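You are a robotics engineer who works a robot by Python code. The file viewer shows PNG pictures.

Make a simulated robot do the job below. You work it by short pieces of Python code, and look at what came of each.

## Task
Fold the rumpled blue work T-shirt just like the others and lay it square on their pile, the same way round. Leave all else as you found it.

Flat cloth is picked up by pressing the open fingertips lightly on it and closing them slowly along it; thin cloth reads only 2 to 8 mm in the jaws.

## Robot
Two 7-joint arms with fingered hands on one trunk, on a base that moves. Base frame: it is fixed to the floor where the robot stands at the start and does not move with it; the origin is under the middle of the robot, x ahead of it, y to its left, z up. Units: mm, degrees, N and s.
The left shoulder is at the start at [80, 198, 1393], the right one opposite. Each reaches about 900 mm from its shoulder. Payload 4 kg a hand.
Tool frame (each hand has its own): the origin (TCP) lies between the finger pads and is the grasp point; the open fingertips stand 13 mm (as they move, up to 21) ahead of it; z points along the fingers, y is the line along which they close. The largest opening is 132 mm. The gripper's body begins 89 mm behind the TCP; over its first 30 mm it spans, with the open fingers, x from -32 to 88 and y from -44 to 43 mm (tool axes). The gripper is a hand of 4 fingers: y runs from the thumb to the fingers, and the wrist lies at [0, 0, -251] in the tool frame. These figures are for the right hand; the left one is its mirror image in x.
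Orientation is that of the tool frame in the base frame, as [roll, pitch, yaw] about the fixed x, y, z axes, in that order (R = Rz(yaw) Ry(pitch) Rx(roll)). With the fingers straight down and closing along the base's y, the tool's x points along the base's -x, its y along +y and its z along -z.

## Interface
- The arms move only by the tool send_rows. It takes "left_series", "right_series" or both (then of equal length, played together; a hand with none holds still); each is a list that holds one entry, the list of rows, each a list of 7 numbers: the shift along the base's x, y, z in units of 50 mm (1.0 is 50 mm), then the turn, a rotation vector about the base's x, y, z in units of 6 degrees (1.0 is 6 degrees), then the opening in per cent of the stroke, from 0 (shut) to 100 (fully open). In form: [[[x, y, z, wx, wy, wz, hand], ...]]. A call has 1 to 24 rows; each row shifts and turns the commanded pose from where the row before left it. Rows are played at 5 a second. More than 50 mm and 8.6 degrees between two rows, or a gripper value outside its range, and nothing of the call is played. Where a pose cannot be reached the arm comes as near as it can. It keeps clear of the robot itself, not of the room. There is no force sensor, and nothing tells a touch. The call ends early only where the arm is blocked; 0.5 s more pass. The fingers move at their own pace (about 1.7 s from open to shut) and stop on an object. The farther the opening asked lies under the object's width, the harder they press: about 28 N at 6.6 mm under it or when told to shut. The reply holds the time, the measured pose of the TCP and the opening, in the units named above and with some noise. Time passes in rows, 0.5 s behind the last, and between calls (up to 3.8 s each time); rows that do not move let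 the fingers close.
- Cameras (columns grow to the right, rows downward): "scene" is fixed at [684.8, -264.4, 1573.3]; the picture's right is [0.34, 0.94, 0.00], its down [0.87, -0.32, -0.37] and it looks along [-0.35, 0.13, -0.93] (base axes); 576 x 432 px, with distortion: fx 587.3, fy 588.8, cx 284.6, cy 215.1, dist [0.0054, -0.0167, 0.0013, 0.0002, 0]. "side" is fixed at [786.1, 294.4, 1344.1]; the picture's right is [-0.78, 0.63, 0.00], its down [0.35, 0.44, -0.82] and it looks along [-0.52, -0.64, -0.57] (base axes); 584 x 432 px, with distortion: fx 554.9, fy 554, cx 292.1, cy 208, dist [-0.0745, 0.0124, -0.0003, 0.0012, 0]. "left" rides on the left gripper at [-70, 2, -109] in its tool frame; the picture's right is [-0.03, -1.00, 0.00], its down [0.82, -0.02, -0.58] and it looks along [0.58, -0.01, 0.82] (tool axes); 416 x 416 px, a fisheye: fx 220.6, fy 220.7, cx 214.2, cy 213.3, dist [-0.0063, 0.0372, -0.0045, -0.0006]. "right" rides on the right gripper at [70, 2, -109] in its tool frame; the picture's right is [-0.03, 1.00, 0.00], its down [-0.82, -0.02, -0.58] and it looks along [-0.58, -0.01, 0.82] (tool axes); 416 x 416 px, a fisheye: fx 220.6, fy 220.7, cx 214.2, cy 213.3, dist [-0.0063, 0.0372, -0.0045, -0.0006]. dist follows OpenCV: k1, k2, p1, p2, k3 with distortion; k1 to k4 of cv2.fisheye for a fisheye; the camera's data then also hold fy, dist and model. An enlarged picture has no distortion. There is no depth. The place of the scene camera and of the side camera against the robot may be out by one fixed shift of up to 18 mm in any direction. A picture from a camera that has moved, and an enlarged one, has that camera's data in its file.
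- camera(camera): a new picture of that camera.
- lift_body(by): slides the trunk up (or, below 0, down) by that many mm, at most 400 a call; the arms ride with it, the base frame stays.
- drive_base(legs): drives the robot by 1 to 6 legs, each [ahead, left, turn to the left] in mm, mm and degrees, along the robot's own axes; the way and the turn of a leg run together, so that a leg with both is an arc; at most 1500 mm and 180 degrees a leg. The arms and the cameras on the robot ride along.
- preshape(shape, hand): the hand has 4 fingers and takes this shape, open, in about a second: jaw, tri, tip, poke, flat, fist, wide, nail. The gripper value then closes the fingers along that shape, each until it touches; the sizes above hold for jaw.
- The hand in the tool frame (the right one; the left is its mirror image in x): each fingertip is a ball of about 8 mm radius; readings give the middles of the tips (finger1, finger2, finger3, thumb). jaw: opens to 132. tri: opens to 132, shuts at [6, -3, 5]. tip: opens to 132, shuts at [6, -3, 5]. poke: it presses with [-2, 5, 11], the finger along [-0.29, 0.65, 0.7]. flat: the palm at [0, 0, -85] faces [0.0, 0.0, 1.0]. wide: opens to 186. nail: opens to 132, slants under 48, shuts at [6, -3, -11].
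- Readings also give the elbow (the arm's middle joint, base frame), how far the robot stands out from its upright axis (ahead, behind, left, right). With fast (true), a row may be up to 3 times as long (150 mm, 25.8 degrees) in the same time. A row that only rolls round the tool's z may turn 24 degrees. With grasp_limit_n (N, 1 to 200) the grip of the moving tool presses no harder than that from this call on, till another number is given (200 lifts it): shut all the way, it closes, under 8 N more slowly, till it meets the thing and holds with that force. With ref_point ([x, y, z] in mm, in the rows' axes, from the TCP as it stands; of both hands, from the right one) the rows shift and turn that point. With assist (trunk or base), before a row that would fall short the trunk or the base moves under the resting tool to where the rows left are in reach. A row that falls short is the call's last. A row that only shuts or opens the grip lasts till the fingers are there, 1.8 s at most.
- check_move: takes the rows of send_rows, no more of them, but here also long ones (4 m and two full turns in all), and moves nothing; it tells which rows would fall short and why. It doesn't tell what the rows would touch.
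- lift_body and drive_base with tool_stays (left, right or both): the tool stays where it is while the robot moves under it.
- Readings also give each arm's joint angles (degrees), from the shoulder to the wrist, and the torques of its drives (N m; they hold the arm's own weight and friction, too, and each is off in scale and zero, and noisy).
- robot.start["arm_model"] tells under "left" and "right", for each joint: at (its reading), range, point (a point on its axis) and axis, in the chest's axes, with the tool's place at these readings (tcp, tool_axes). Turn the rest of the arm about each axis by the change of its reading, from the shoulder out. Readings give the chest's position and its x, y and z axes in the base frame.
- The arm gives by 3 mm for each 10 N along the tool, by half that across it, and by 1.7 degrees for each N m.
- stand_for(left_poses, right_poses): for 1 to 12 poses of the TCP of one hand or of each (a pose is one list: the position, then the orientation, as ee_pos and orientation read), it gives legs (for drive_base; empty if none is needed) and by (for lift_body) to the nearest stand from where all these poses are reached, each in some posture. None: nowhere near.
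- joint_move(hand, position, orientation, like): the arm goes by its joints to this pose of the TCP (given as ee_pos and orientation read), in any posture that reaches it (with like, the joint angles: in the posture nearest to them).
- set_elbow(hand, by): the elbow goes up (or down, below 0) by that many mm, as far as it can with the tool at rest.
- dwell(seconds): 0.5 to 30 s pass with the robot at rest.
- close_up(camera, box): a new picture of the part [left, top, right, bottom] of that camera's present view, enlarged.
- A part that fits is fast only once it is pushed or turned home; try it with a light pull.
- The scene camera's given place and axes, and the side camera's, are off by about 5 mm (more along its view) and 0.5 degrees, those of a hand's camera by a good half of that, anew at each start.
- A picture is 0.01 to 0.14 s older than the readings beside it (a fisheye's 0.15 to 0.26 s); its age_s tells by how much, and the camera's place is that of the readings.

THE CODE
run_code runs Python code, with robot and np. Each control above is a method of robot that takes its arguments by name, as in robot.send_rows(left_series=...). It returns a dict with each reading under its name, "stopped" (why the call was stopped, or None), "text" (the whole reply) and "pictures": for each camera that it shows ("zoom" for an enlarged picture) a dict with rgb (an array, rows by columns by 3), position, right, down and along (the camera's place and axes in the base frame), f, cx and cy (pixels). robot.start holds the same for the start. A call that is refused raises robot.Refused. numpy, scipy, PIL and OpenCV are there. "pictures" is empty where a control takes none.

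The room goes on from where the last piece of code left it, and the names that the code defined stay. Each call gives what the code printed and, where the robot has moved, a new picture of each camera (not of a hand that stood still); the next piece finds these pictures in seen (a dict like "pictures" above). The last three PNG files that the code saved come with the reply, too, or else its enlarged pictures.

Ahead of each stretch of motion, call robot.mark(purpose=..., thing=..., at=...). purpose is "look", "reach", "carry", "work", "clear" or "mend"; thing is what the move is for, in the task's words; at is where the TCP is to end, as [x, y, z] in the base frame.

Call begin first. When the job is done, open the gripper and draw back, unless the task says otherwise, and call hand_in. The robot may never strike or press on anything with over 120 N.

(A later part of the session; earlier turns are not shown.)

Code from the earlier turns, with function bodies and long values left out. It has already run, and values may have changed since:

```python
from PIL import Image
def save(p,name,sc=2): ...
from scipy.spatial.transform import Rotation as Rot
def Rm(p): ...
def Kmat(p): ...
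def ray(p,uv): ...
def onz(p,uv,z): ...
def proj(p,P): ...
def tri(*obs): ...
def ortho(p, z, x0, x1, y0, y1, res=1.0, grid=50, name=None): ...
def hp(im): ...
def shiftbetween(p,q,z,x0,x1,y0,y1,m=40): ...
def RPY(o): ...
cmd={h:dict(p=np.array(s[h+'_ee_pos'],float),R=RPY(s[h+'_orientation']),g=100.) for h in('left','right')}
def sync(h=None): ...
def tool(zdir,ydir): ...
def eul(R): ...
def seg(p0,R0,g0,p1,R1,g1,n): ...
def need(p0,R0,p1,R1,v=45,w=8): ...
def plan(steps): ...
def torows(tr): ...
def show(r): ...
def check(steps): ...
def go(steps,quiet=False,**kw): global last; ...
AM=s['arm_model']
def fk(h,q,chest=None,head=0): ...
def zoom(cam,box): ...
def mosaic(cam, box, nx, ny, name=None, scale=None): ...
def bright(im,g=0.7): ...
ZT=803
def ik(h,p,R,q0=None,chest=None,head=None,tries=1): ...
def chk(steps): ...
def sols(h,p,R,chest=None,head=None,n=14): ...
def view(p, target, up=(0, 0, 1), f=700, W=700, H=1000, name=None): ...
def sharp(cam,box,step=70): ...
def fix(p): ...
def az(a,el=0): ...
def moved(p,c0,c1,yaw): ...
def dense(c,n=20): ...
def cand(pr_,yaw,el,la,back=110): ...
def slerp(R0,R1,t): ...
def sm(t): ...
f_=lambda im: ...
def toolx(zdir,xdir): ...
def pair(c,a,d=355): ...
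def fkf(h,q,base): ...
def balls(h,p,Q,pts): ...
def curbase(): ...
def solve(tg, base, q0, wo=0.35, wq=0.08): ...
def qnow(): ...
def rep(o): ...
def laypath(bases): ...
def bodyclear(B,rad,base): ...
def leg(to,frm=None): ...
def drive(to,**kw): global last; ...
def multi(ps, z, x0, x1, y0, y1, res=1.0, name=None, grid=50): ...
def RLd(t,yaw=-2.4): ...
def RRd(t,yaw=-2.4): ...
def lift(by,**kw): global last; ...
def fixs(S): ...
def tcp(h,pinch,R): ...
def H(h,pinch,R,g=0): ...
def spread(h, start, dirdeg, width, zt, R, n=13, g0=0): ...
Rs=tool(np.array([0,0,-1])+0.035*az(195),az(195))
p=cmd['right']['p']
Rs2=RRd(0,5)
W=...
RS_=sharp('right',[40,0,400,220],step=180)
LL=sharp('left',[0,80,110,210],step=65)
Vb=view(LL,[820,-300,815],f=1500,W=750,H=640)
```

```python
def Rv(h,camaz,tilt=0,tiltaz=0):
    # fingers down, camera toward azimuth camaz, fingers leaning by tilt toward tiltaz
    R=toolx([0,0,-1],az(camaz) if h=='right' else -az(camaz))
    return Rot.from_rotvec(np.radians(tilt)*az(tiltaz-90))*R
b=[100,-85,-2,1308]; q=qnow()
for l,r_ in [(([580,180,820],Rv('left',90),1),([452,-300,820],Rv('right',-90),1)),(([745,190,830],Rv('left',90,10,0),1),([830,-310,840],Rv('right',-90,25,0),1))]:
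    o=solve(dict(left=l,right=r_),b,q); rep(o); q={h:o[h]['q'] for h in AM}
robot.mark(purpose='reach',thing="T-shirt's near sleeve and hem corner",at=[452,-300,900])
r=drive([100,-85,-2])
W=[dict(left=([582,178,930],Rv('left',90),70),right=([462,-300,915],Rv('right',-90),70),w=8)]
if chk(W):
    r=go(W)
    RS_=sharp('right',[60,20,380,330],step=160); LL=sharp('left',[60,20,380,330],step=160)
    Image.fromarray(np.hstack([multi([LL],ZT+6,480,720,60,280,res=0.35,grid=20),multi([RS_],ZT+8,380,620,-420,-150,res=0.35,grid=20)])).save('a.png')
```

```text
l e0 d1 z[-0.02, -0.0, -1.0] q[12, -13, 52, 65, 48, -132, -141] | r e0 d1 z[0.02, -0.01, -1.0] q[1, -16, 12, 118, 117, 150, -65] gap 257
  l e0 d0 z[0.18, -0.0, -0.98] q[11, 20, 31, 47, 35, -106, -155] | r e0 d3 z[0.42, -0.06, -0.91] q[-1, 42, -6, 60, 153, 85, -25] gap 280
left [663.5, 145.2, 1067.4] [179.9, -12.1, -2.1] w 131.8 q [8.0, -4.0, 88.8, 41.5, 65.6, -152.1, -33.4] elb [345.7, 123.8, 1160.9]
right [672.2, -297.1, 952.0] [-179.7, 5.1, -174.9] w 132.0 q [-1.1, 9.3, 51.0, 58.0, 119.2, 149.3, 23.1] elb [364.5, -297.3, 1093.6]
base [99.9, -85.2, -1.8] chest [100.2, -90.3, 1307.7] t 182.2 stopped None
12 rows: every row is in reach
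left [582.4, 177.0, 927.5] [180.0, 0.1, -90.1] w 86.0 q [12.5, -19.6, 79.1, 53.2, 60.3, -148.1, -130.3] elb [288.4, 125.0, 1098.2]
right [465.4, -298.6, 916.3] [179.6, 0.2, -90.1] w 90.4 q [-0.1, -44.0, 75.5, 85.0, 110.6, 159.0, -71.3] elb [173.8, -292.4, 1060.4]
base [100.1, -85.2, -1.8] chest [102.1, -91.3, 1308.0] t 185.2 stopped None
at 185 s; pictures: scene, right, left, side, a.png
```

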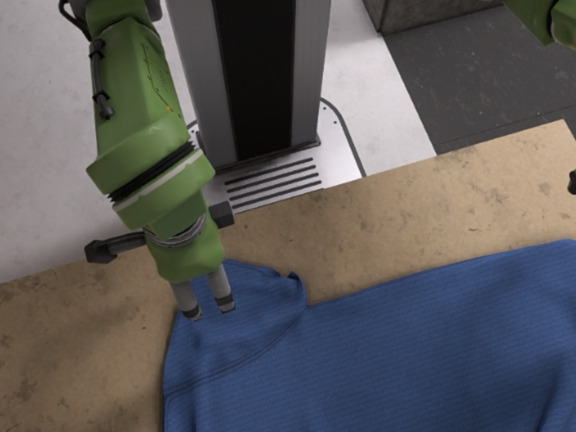

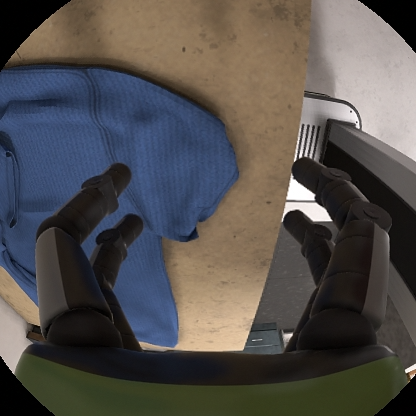

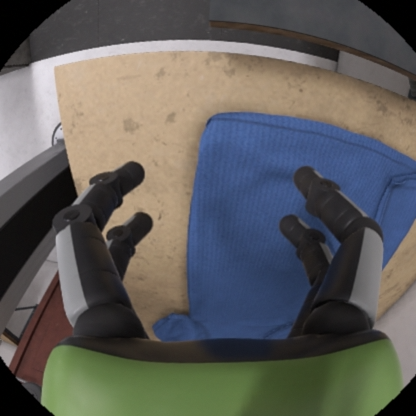

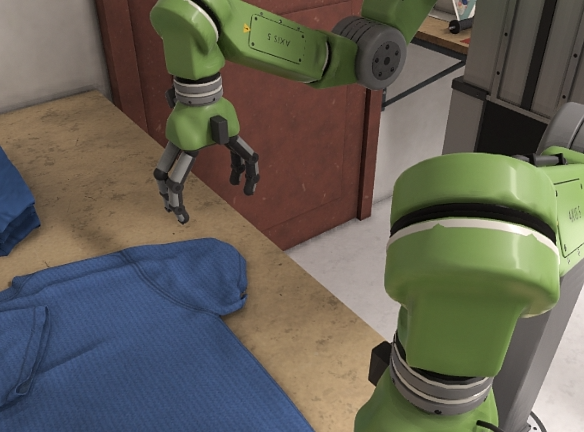

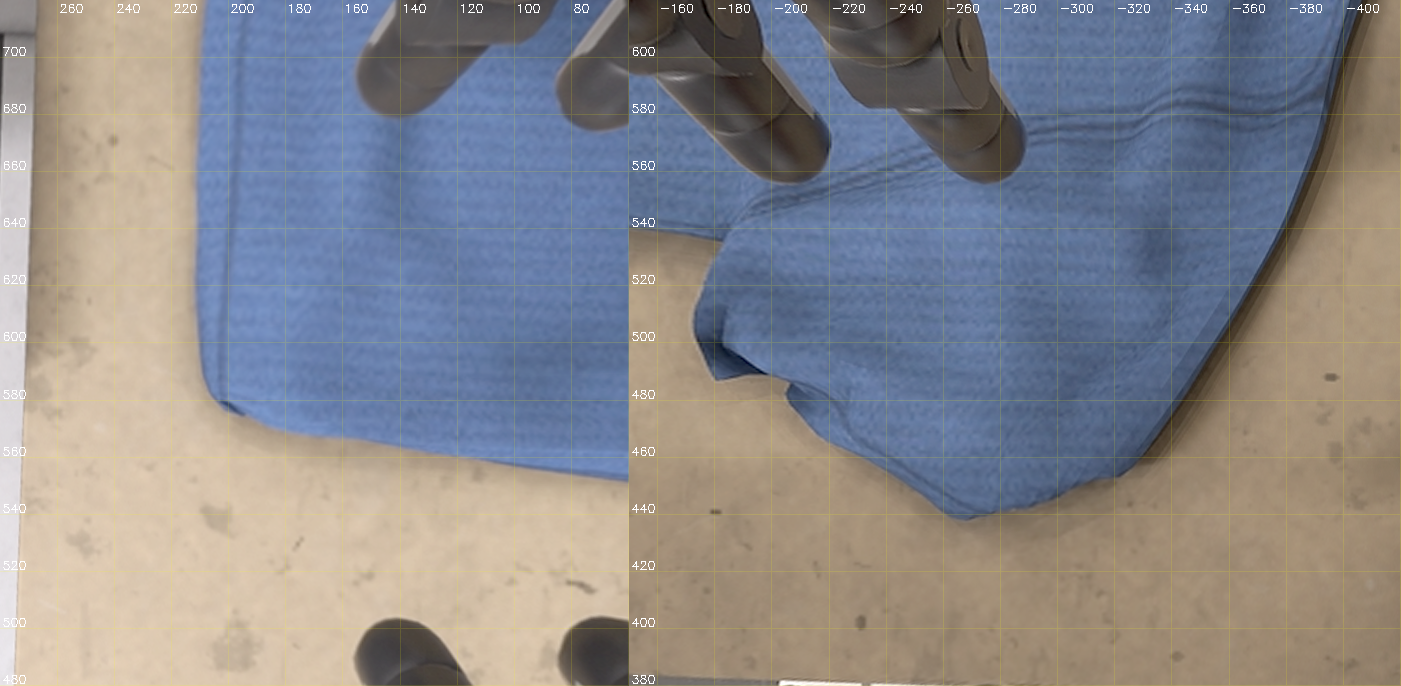

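```python
RLn=Rv('left',86,4,0); RRn=Rv('right',-76,4,14)
robot.mark(purpose='reach',thing="T-shirt's near sleeve and hem corner",at=[466,-290,817])
W=[dict(left=([590,180,845],RLn,46),right=([467,-290,845],RRn,46),n=3),dict(left=([590,180,816.5],None,46),right=([467,-290,816.5],None,46),v=10),
   dict(left=(None,None,0),right=(None,None,0),n=9),dict(left=(None,None,0),right=(None,None,0),n=2)]
if chk(W):
    r=go(W); print(r['left_fingertips'],r['right_fingertips'])
```

```text
17 rows: every row is in reach
left [591.8, 180.2, 815.8] [-176.2, 0.4, -93.9] w 11.2 q [13.0, -16.1, 55.5, 63.1, 43.0, -122.4, -152.5] elb [273.1, 118.5, 1034.1]
right [468.5, -289.4, 817.9] [-176.2, 0.0, -76.4] w 13.7 q [-1.6, -38.1, 53.2, 90.8, 135.2, 127.9, -59.5] elb [148.4, -290.1, 1018.8]
base [100.1, -85.2, -1.8] chest [102.2, -89.7, 1304.0] t 191.9 stopped None
[[-18.1, 5.4, 1.7], [18.0, 8.7, 3.4], [18.2, -9.6, 2.8], [-18.3, -9.8, 3.4]] [[17.7, 5.9, 1.3], [-18.4, 7.0, 2.6], [-18.0, -7.3, 2.6], [18.6, -9.9, 1.5]]
at 192 s; pictures: scene, right, left, side
```

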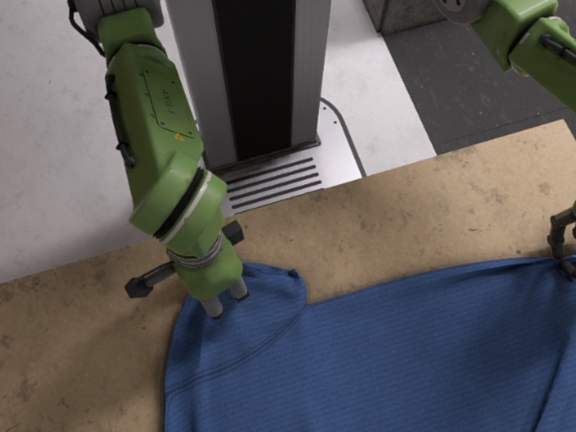

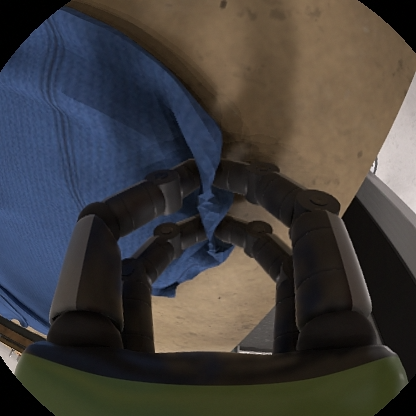

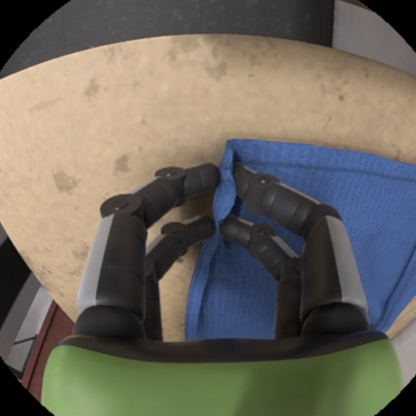

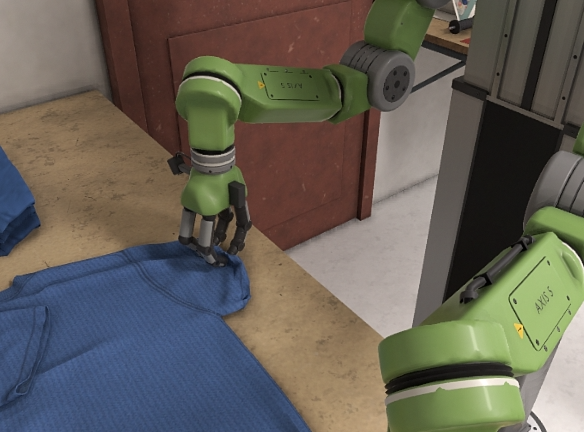

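```python
robot.mark(purpose='work',thing='T-shirt: fold the near side in',at=[790,-298,842])
W=[dict(left=([600,181,845],Rv('left',87),0),right=([495,-292,875],Rv('right',-80),0),v=22),
   dict(left=([640,182,865],None,0),right=([590,-295,905],Rv('right',-86),0),v=26),
   dict(left=([675,182,860],None,0),right=([680,-298,895],Rv('right',-92),0),v=26),
   dict(left=([700,181,846],None,0),right=([745,-300,868],Rv('right',-98,8,0),0),v=22)]
if chk(W):
    r=go(W)
    Sn=fixs(sharp('scene',[140,260,576,432],step=150)); LL=sharp('left',[60,20,400,330],step=170)
    Image.fromarray(np.hstack([multi([LL],ZT+10,560,860,40,280,res=0.7),multi([Sn,fix(seen['side'])],ZT+12,560,860,-470,200,res=0.7)])).save('a.png')
```

```text
15 rows: every row is in reach
left [702.1, 180.5, 845.1] [179.8, 0.1, -92.8] w 11.1 q [10.5, 16.3, 43.5, 38.8, 41.9, -122.0, -149.2] elb [394.9, 133.3, 1090.7]
right [746.8, -299.3, 867.7] [-172.4, 1.1, -98.0] w 13.5 q [-1.1, 26.2, 27.8, 49.4, 140.8, 117.4, -32.3] elb [400.6, -292.4, 1082.8]
base [100.2, -85.2, -1.8] chest [104.7, -90.2, 1304.7] t 195.5 stopped None
at 196 s; pictures: scene, right, left, side, a.png
```

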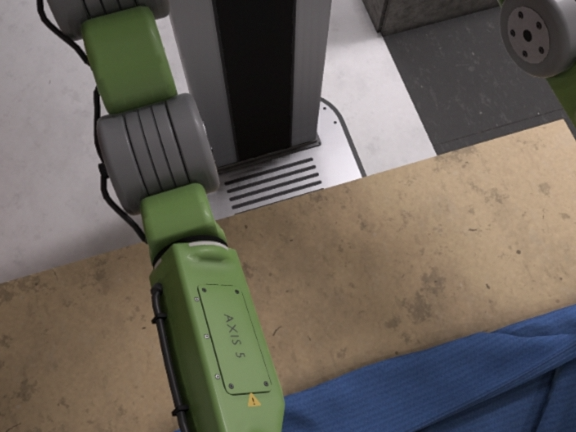

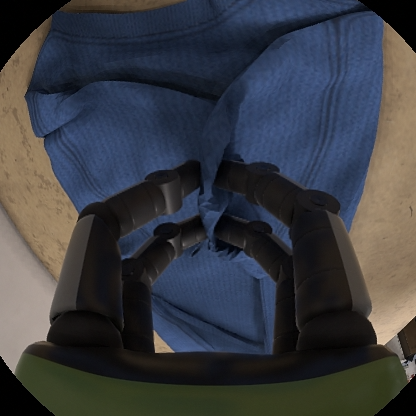

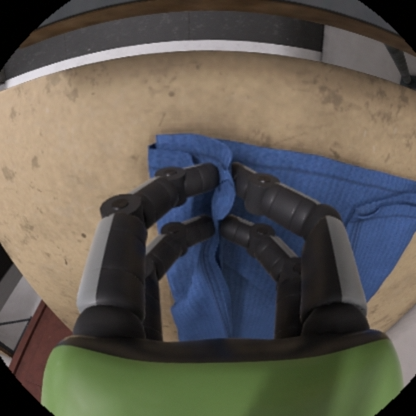

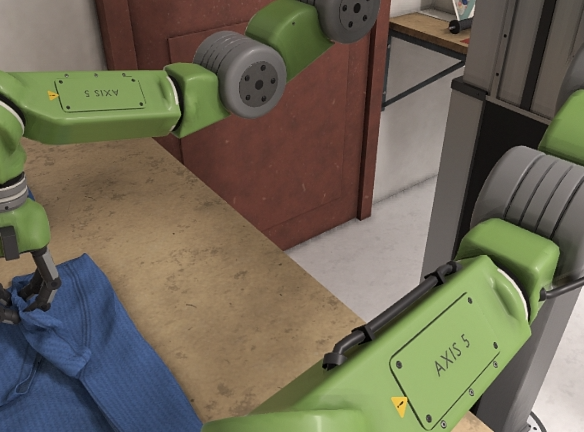

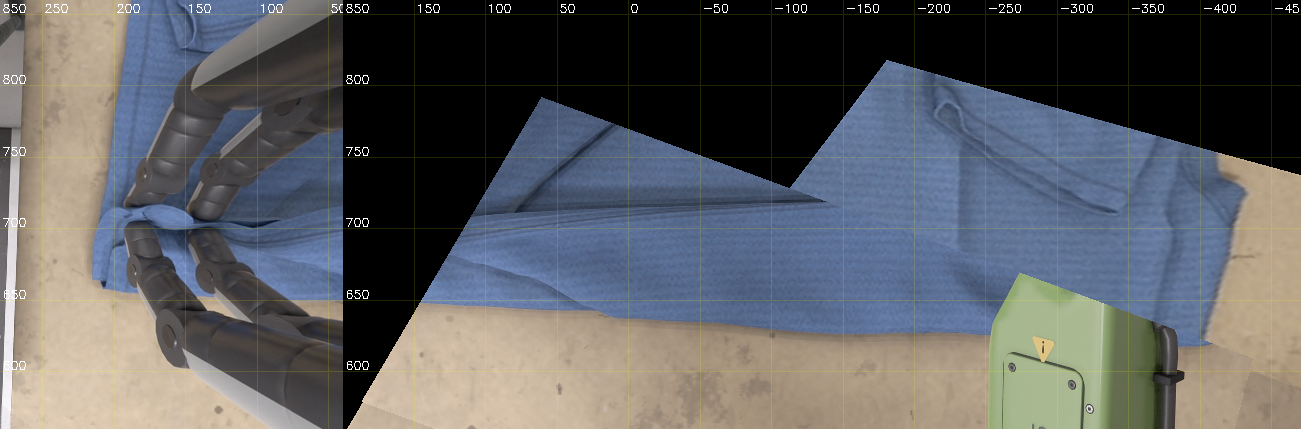

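```python
r=go([dict(left=([708,181,830],None,0),right=([784,-302,846],Rv('right',-102,8,0),0),v=14)])
Sn=fixs(sharp('scene',[280,280,576,432],step=150)); Sd=fixs(sharp('side',[0,230,240,432],step=120))
multi([Sn,Sd],ZT+12,560,860,-470,200,res=0.7,name='a.png');
```

```text
left [709.2, 182.4, 828.2] [179.8, 0.1, -92.8] w 11.1 q [10.4, 19.7, 38.7, 37.2, 39.3, -117.4, -151.8] elb [404.1, 135.8, 1087.0]
right [786.8, -300.5, 844.7] [-172.4, 1.3, -101.7] w 13.5 q [-1.1, 40.9, 14.9, 38.1, 147.4, 103.8, -21.7] elb [440.2, -295.7, 1110.6]
base [100.1, -85.2, -1.8] chest [104.4, -90.2, 1304.7] t 198.9 stopped None
at 200 s; pictures: scene, right, left, side, a.png
```

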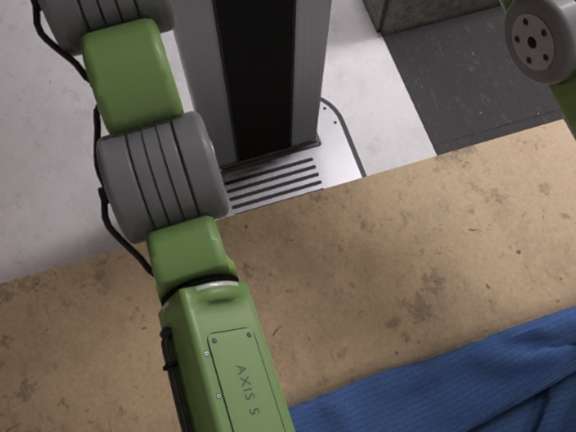

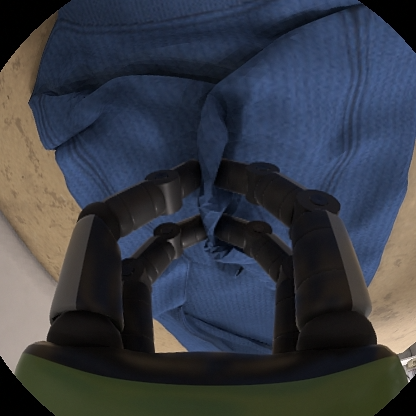

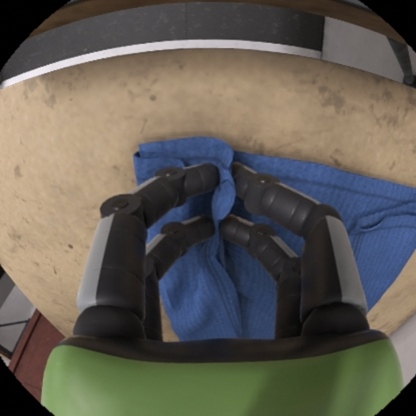

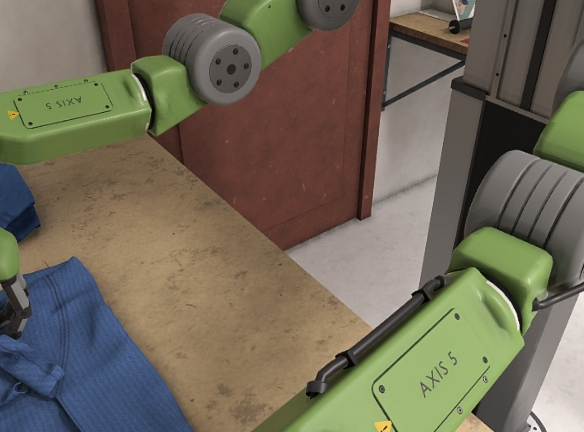

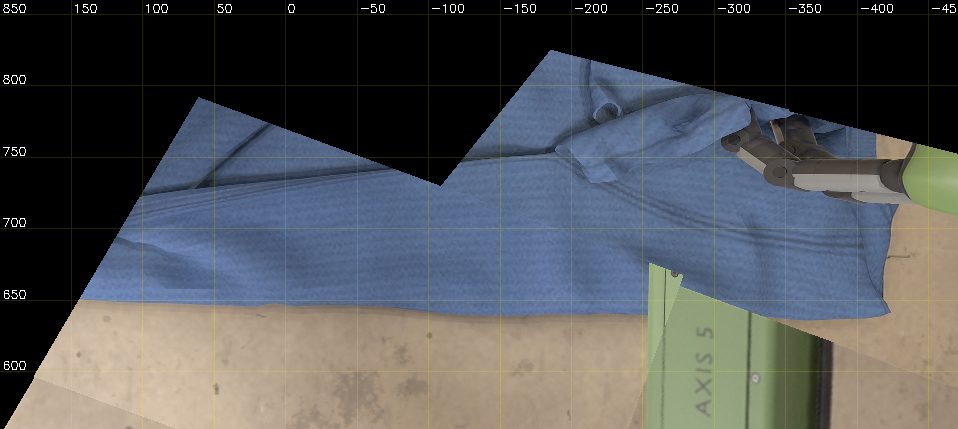

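```python
pL=cmd['left']['p'].copy(); pR=cmd['right']['p'].copy()
robot.mark(purpose='clear',thing='T-shirt near flap',at=[775,-290,960])
W=[dict(left=(pL+[18,0,0],None,30),right=(pR+[16,0,0],None,30),n=4),dict(left=(pL+[30,0,25],None,36),right=(pR+[26,0,25],None,36),n=2),
   dict(left=([760,150,975],Rv('left',87,8,0),60),right=([775,-285,975],Rv('right',-100,10,0),60))]
if chk(W):
    r=go(W)
    RS_=sharp('right',[60,20,380,340],step=160); LL=sharp('left',[60,20,380,340],step=160)
    Image.fromarray(np.hstack([multi([LL],ZT+10,600,980,-130,260,res=0.55),multi([RS_],ZT+14,600,980,-480,-60,res=0.55)])).save('a.png')
```

```text
9 rows: every row is in reach
left [759.8, 150.2, 974.5] [-172.4, 0.3, -92.8] w 78.0 q [6.9, 24.4, 52.6, 34.1, 47.7, -129.8, -140.5] elb [427.4, 125.9, 1150.0]
right [777.4, -284.8, 974.3] [-170.0, 1.7, -100.3] w 77.4 q [-2.7, 33.2, 35.8, 44.2, 133.2, 129.3, -35.6] elb [436.6, -289.2, 1136.9]
base [100.1, -85.2, -1.8] chest [104.2, -90.2, 1304.6] t 202.0 stopped None
at 202 s; pictures: scene, right, left, side, a.png
```

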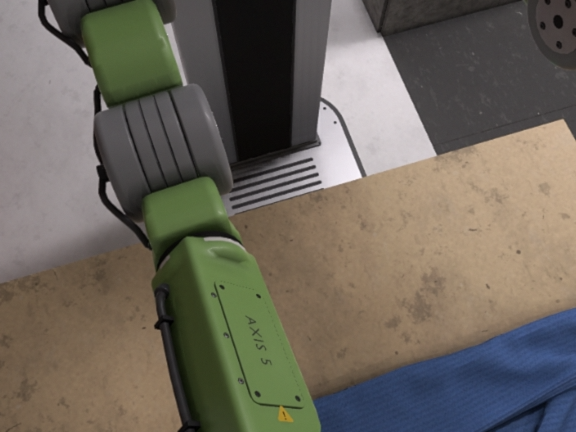

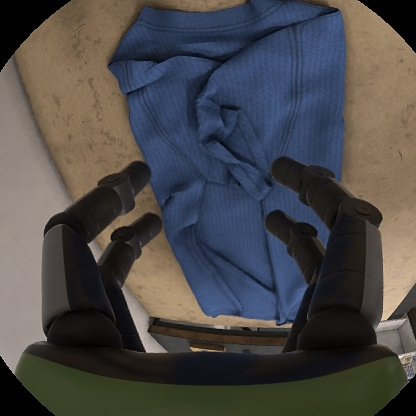

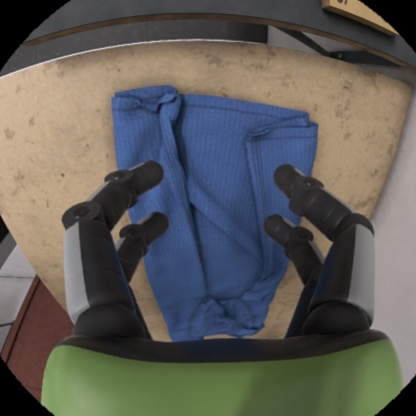

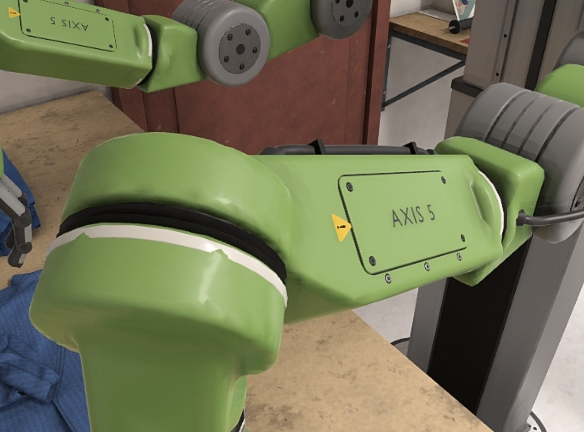

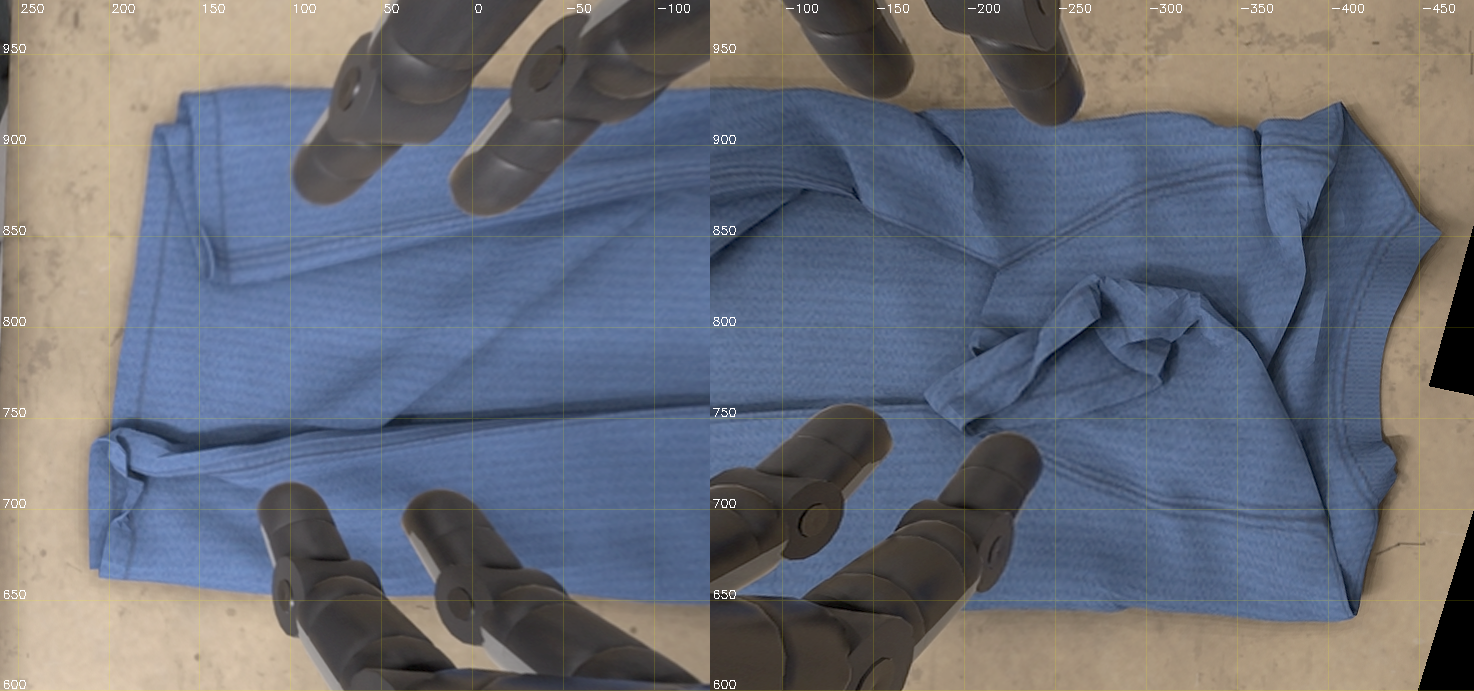

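```python
robot.mark(purpose='work',thing='T-shirt: smooth the near sleeve and hem corner',at=[808,-280,827])
gl,gr=cmd['left']['g'],cmd['right']['g']
r=drive([270,-190,-10],tool_stays='both')
RsR=Rv('right',-82,2,8); RsL=Rv('left',110,2,20)
def spreadT(start,dirdeg,width,zt,R,n=11,hold=3):
    d=az(dirdeg); up=R.apply([0,1,0]); up=up if up@d>0 else -up; T=[]
    for i in range(1,n+hold+1):
        w=width*min(i,n)/n; wl=width*min(max(i-1.0,0),n)/n
        T.append((np.array([start[0],start[1],zt+13])+up*wl/2,R,w/1.32))
    return T
W=[dict(left=([686,170,870],RsL,0),right=([738,-288,875],RsR,0),n=6),dict(left=([686,170,822.5],None,0),right=([741,-288,825],None,0),v=18)]
if chk(W):
    r=go(W)
    r=go(dict(left=spreadT([686,170],20,100,809.5,RsL,n=13),right=spreadT([741,-288],8,132,812,RsR,n=13)),quiet=True)
    pL=cmd['left']['p'].copy(); pR=cmd['right']['p'].copy()
    r=go([dict(left=(pL+[0,0,40],None,None),right=(pR+[0,0,40],None,None),v=22),dict(left=([790,140,950],Rv('left',100),60),right=([790,-275,940],Rv('right',-60),60))])
    RS_=sharp('right',[60,20,380,340],step=160); LL=sharp('left',[60,20,380,340],step=160)
    Image.fromarray(np.hstack([multi([LL],ZT+10,600,980,-130,260,res=0.55),multi([RS_],ZT+14,600,980,-480,-60,res=0.55)])).save('a.png')
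```

```text
left [760.0, 150.0, 974.2] [-172.0, 0.4, -93.3] w 79.5 q [36.1, -23.7, 85.3, 58.6, 64.3, -148.3, -147.0] elb [467.6, 26.2, 1103.0]
right [775.3, -284.8, 976.5] [-170.3, 1.6, -100.4] w 78.8 q [-26.3, -1.3, 62.2, 62.5, 114.5, 150.6, -37.4] elb [469.0, -363.5, 1086.2]
base [269.6, -200.4, -10.4] chest [271.7, -195.5, 1304.2] t 206.7 stopped None
9 rows: every row is in reach
left [688.4, 170.9, 821.6] [-178.1, -0.1, -69.8] w 0.1 q [42.0, -30.0, 65.0, 67.7, 44.8, -125.7, -147.3] elb [416.8, 3.5, 1043.3]
right [741.6, -289.2, 823.3] [-177.8, -0.1, -81.9] w 0.0 q [-25.6, -2.3, 42.6, 64.6, 133.5, 128.7, -39.0] elb [438.9, -370.3, 1029.7]
base [269.5, -200.3, -10.4] chest [271.2, -195.4, 1304.2] t 209.6 stopped None
left [792.6, 138.0, 950.5] [179.9, 0.2, -80.1] w 76.5 q [31.0, -10.5, 81.4, 41.8, 60.1, -147.9, -130.7] elb [512.1, 33.1, 1116.1]
right [790.9, -275.2, 938.7] [-179.9, 0.2, -59.8] w 83.6 q [-25.4, 9.3, 58.7, 44.3, 121.2, 146.5, -74.0] elb [501.5, -352.8, 1110.5]
base [269.5, -200.3, -10.4] chest [272.1, -195.1, 1304.2] t 215.4 stopped None
at 215 s; pictures: scene, right, left, side, a.png
```

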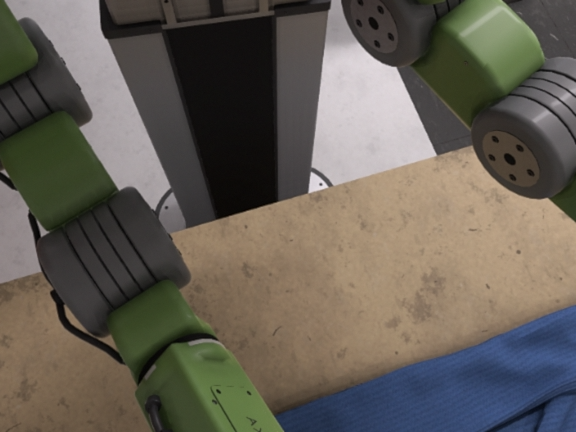

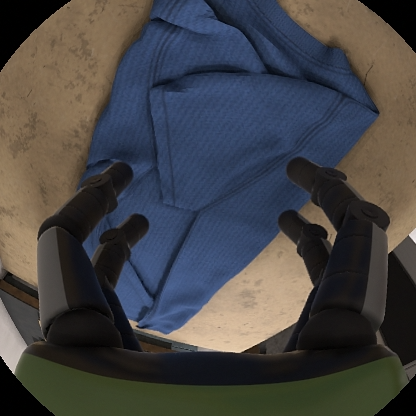

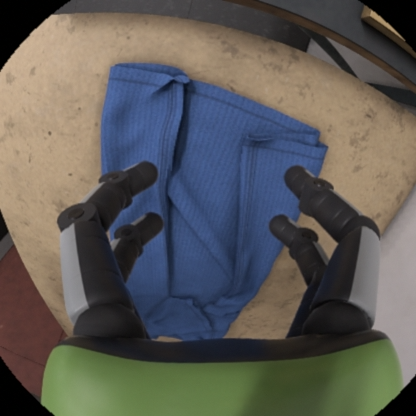

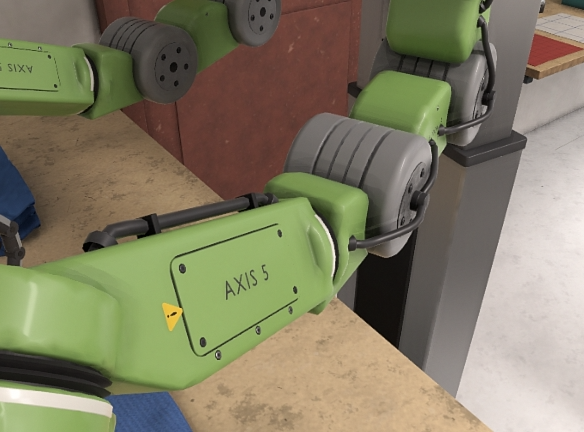

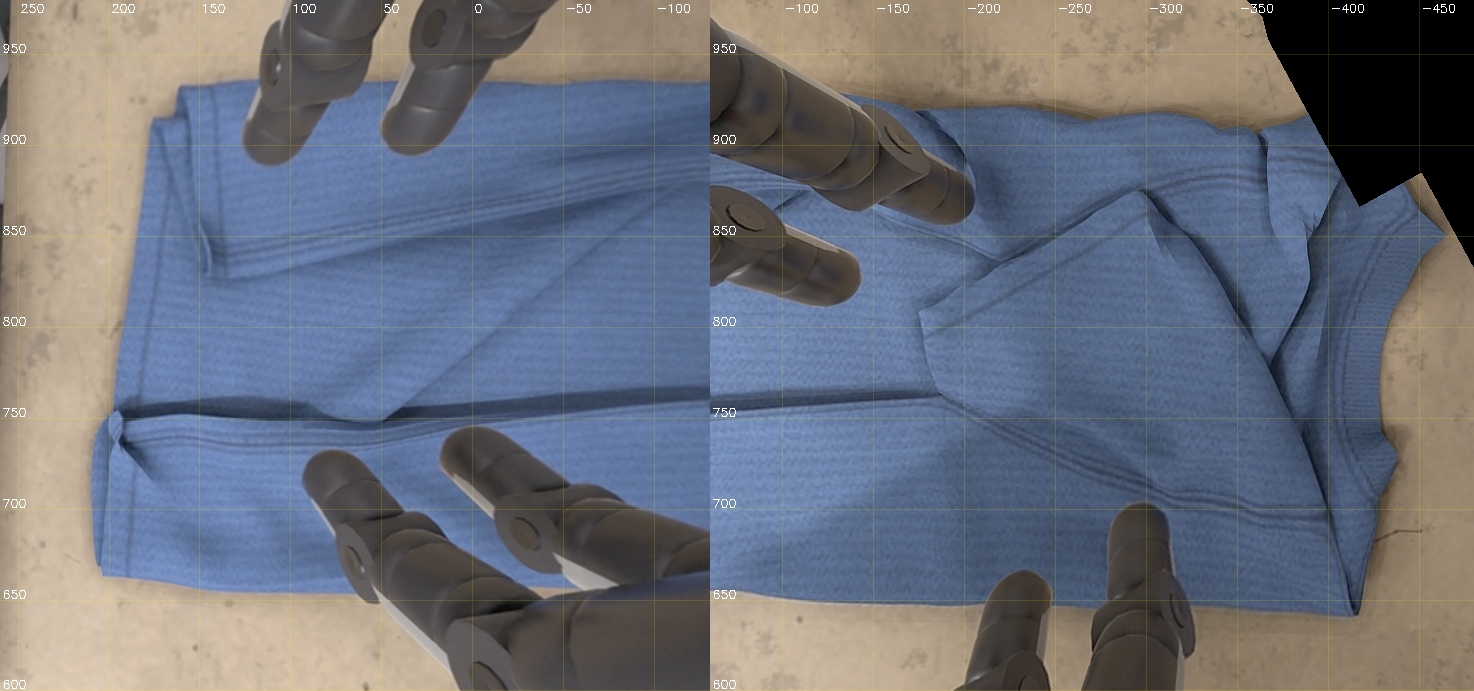

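```python
RpL=Rv('left',185,0,0); RsR=Rv('right',8,2,-82)
o=solve(dict(left=([855,138,823],RpL,1),right=([878,-335,824],RsR,1)),curbase(),qnow()); rep(o)
RsR2=Rv('right',188,2,-82); o=solve(dict(left=([855,138,823],RpL,1),right=([878,-335,824],RsR2,1)),curbase(),qnow()); rep(o)
W=[dict(left=([855,138,880],RpL,36),right=([876,-332,880],RsR2,0),w=8.4),dict(left=([855,138,822.5],None,36),right=([876,-332,823.5],None,0),v=18)]
robot.mark(purpose='work',thing='T-shirt: smooth the far flap',at=[862,168,826])
if chk(W):
    r=go(W)
```

```text
l e0 d1 z[0.01, -0.0, -1.0] q[29, 6, 58, 29, 37, -113, -67] | r e0 d1 z[0.01, -0.04, -1.0] q[-19, 35, 26, 28, 144, 107, -124] gap 252
  l e0 d1 z[0.01, -0.0, -1.0] q[29, 6, 58, 29, 37, -113, -67] | r e0 d1 z[0.01, -0.03, -1.0] q[-18, 37, 18, 37, 142, 111, 53] gap 252
18 rows: every row is in reach
left [857.5, 136.6, 821.6] [179.9, 0.2, 5.0] w 46.3 q [28.3, 7.5, 59.6, 23.9, 36.2, -111.0, -67.0] elb [567.2, 44.2, 1105.8]
right [877.0, -332.6, 822.7] [-177.8, 0.0, -171.9] w 0.0 q [-18.6, 41.1, 6.3, 46.5, 139.6, 114.8, 51.9] elb [566.3, -365.2, 1091.0]
base [269.5, -200.3, -10.4] chest [273.9, -195.6, 1304.3] t 220.0 stopped None
at 220 s; pictures: scene, right, left, side
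```

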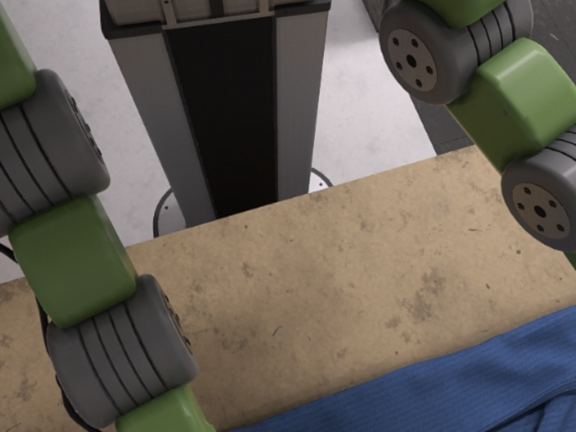

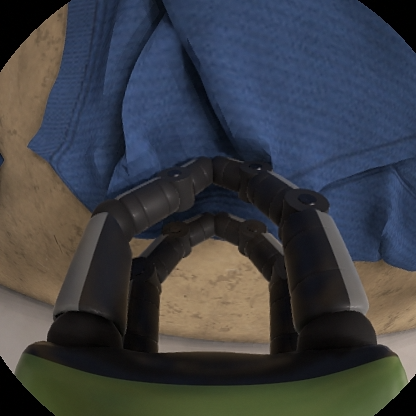

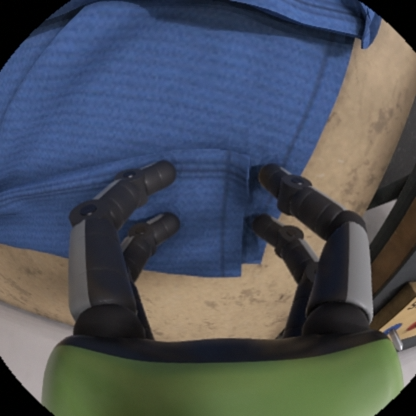

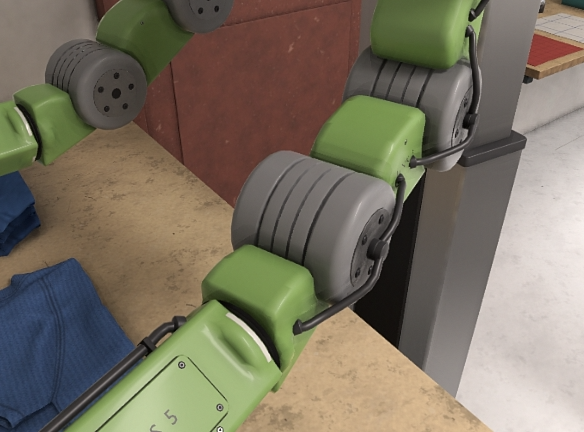

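```python
TR=spreadT([876,-332],-82,112,810,RsR2,n=11)
p0=cmd['left']['p'].copy(); TL=[]
for i in range(1,len(TR)+1):
    t=min(1,i/10); TL.append((p0+np.array([0,16*t,-1.0]),RpL,36*(1-t)))
r=go(dict(left=TL,right=TR))
pR=cmd['right']['p'].copy()
r=go([dict(right=(pR+[0,0,40],None,None),v=22),dict(right=([830,-330,960],Rv('right',180,5,0),70))],quiet=True)
RS_=sharp('right',[20,0,416,260],step=200); LL=sharp('left',[0,40,340,340],step=170)
Image.fromarray(np.hstack([multi([LL],ZT+10,700,980,-130,260,res=0.55),multi([RS_],ZT+14,700,980,-480,-60,res=0.55)])).save('a.png')
```

```text
left [856.5, 153.0, 821.1] [179.9, 0.2, 5.1] w 10.0 q [30.0, 9.1, 58.1, 23.5, 35.9, -110.6, -69.0] elb [562.8, 50.6, 1109.5]
right [883.4, -388.0, 823.7] [-177.8, 0.0, -171.9] w 110.9 q [-12.9, 41.4, 6.6, 45.7, 139.9, 114.3, 46.5] elb [571.0, -391.0, 1094.4]
base [269.5, -200.3, -10.4] chest [274.0, -195.9, 1304.3] t 223.4 stopped None
at 225 s; pictures: scene, right, left, side, a.png
```

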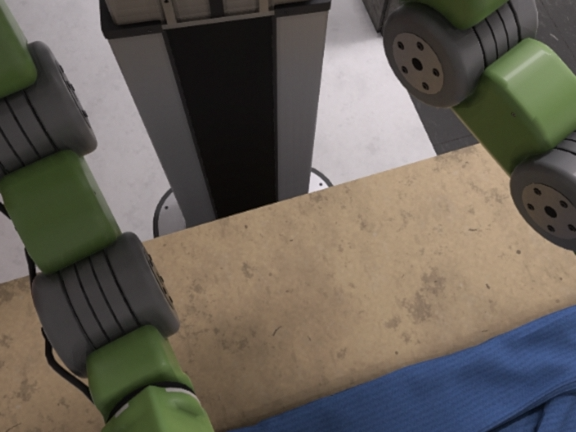

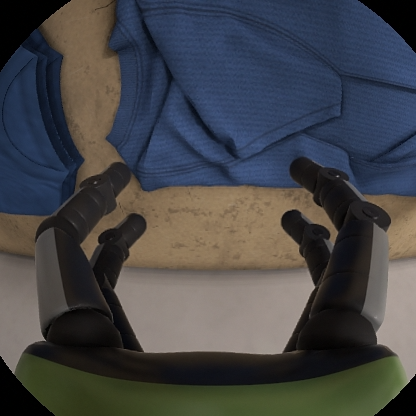

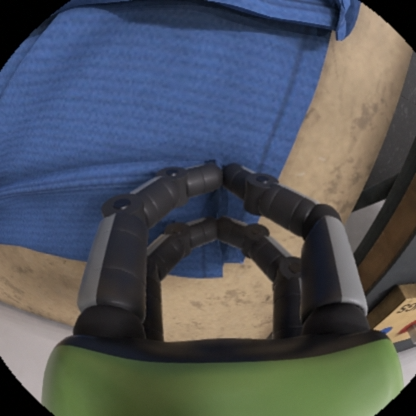

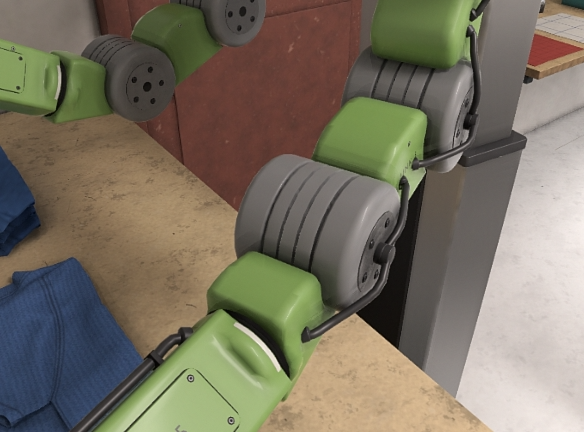

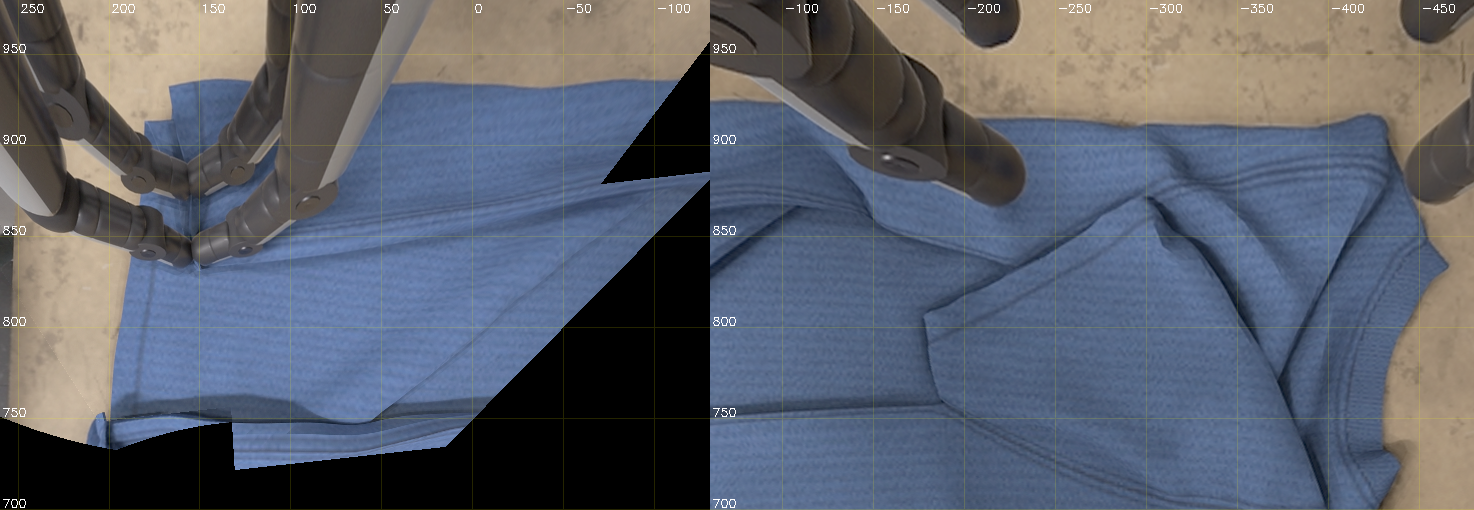

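```python
p0=cmd['left']['p'].copy()
r=go([dict(left=(p0+[3,18,2],None,0),v=8),dict(left=(p0+[3,18,8],None,30),n=4),dict(left=(p0+[0,10,50],None,40),v=25)],quiet=True)
robot.mark(purpose='reach',thing="T-shirt's shoulder corners",at=[890,-410,900])
W=[dict(left=([850,-60,1000],RLd(12,-10),70),right=([700,-380,950],RRd(20,-5),60))]
if chk(W):
    r=go(W)
    LL=sharp('left',[0,0,416,260],step=140)
    multi([LL],ZT+10,690,1000,-500,260,res=0.6,name='a.png')
```

```text
6 rows: every row is in reach
left [851.4, -62.9, 998.7] [179.9, -11.6, -10.0] w 91.3 q [5.1, -13.5, 88.9, 43.1, 52.2, -136.0, -43.3] elb [514.5, -29.0, 1131.0]
right [700.3, -381.0, 950.6] [-179.8, 20.0, 175.0] w 79.8 q [-16.4, -21.2, 48.2, 104.3, 117.9, 145.0, 41.2] elb [358.5, -400.3, 1013.4]
base [269.5, -200.3, -10.4] chest [272.1, -196.4, 1301.5] t 229.1 stopped None
at 229 s; pictures: scene, right, left, side, a.png
```

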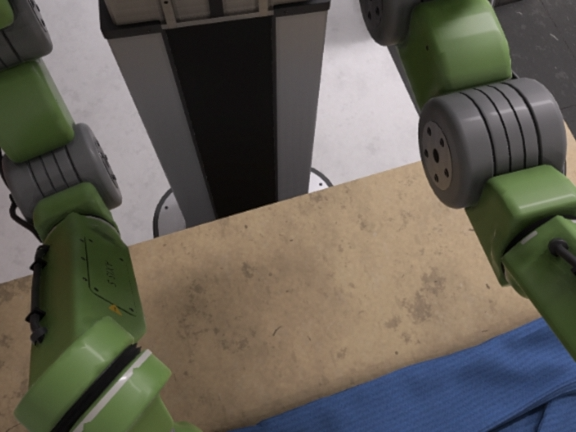

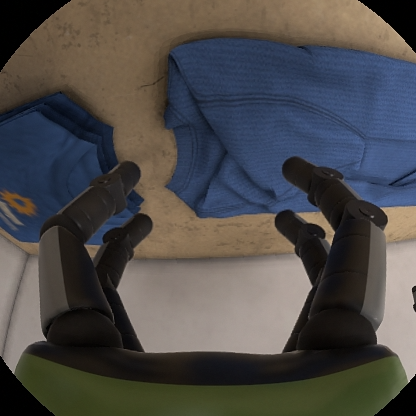

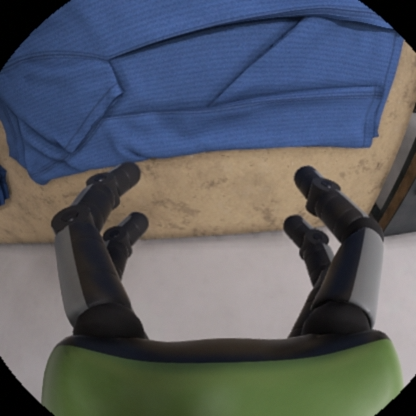

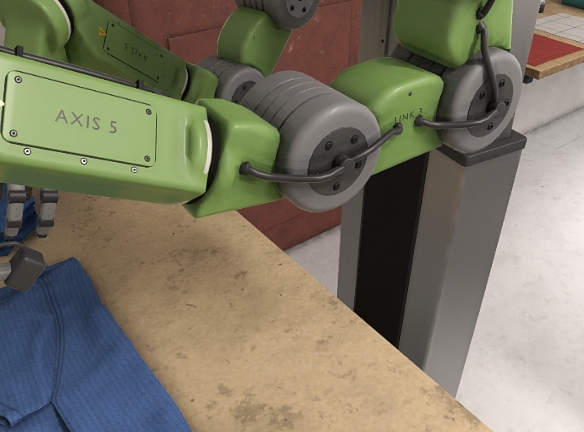

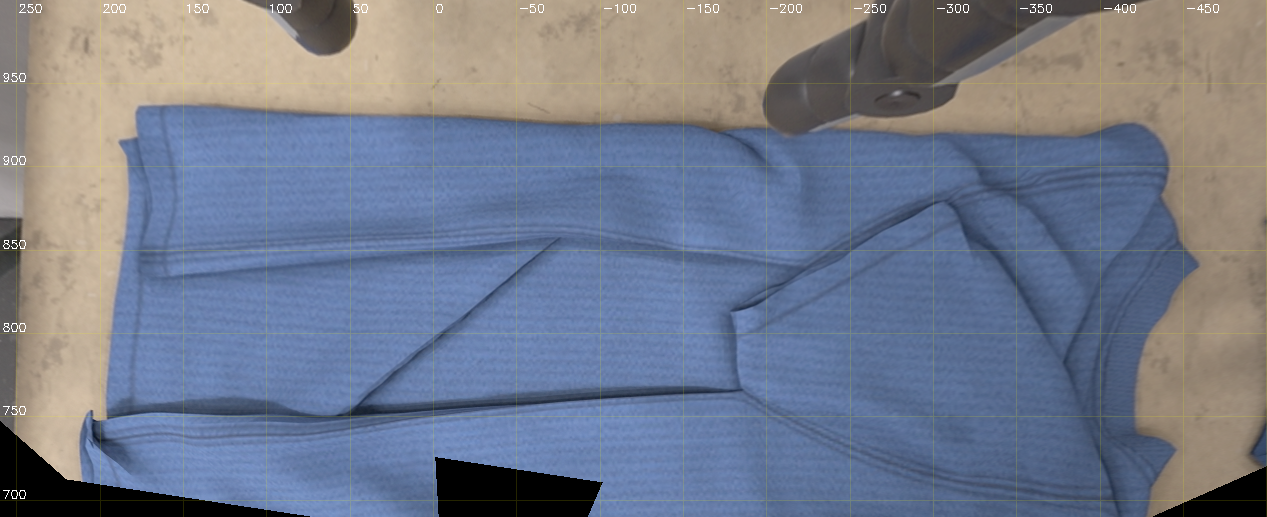

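```python
RS_=sharp('right',[0,20,300,260],step=75)
Va=view(RS_,[760,-680,848],up=(1,0,0),f=800,W=900,H=640)
Image.fromarray(np.hstack([multi([RS_],ZT+8,600,950,-540,-300,res=0.547)[:640],bright(Va['rgb'])])).save('a.png')
```

```text
at 229 s; pictures: a.png
```

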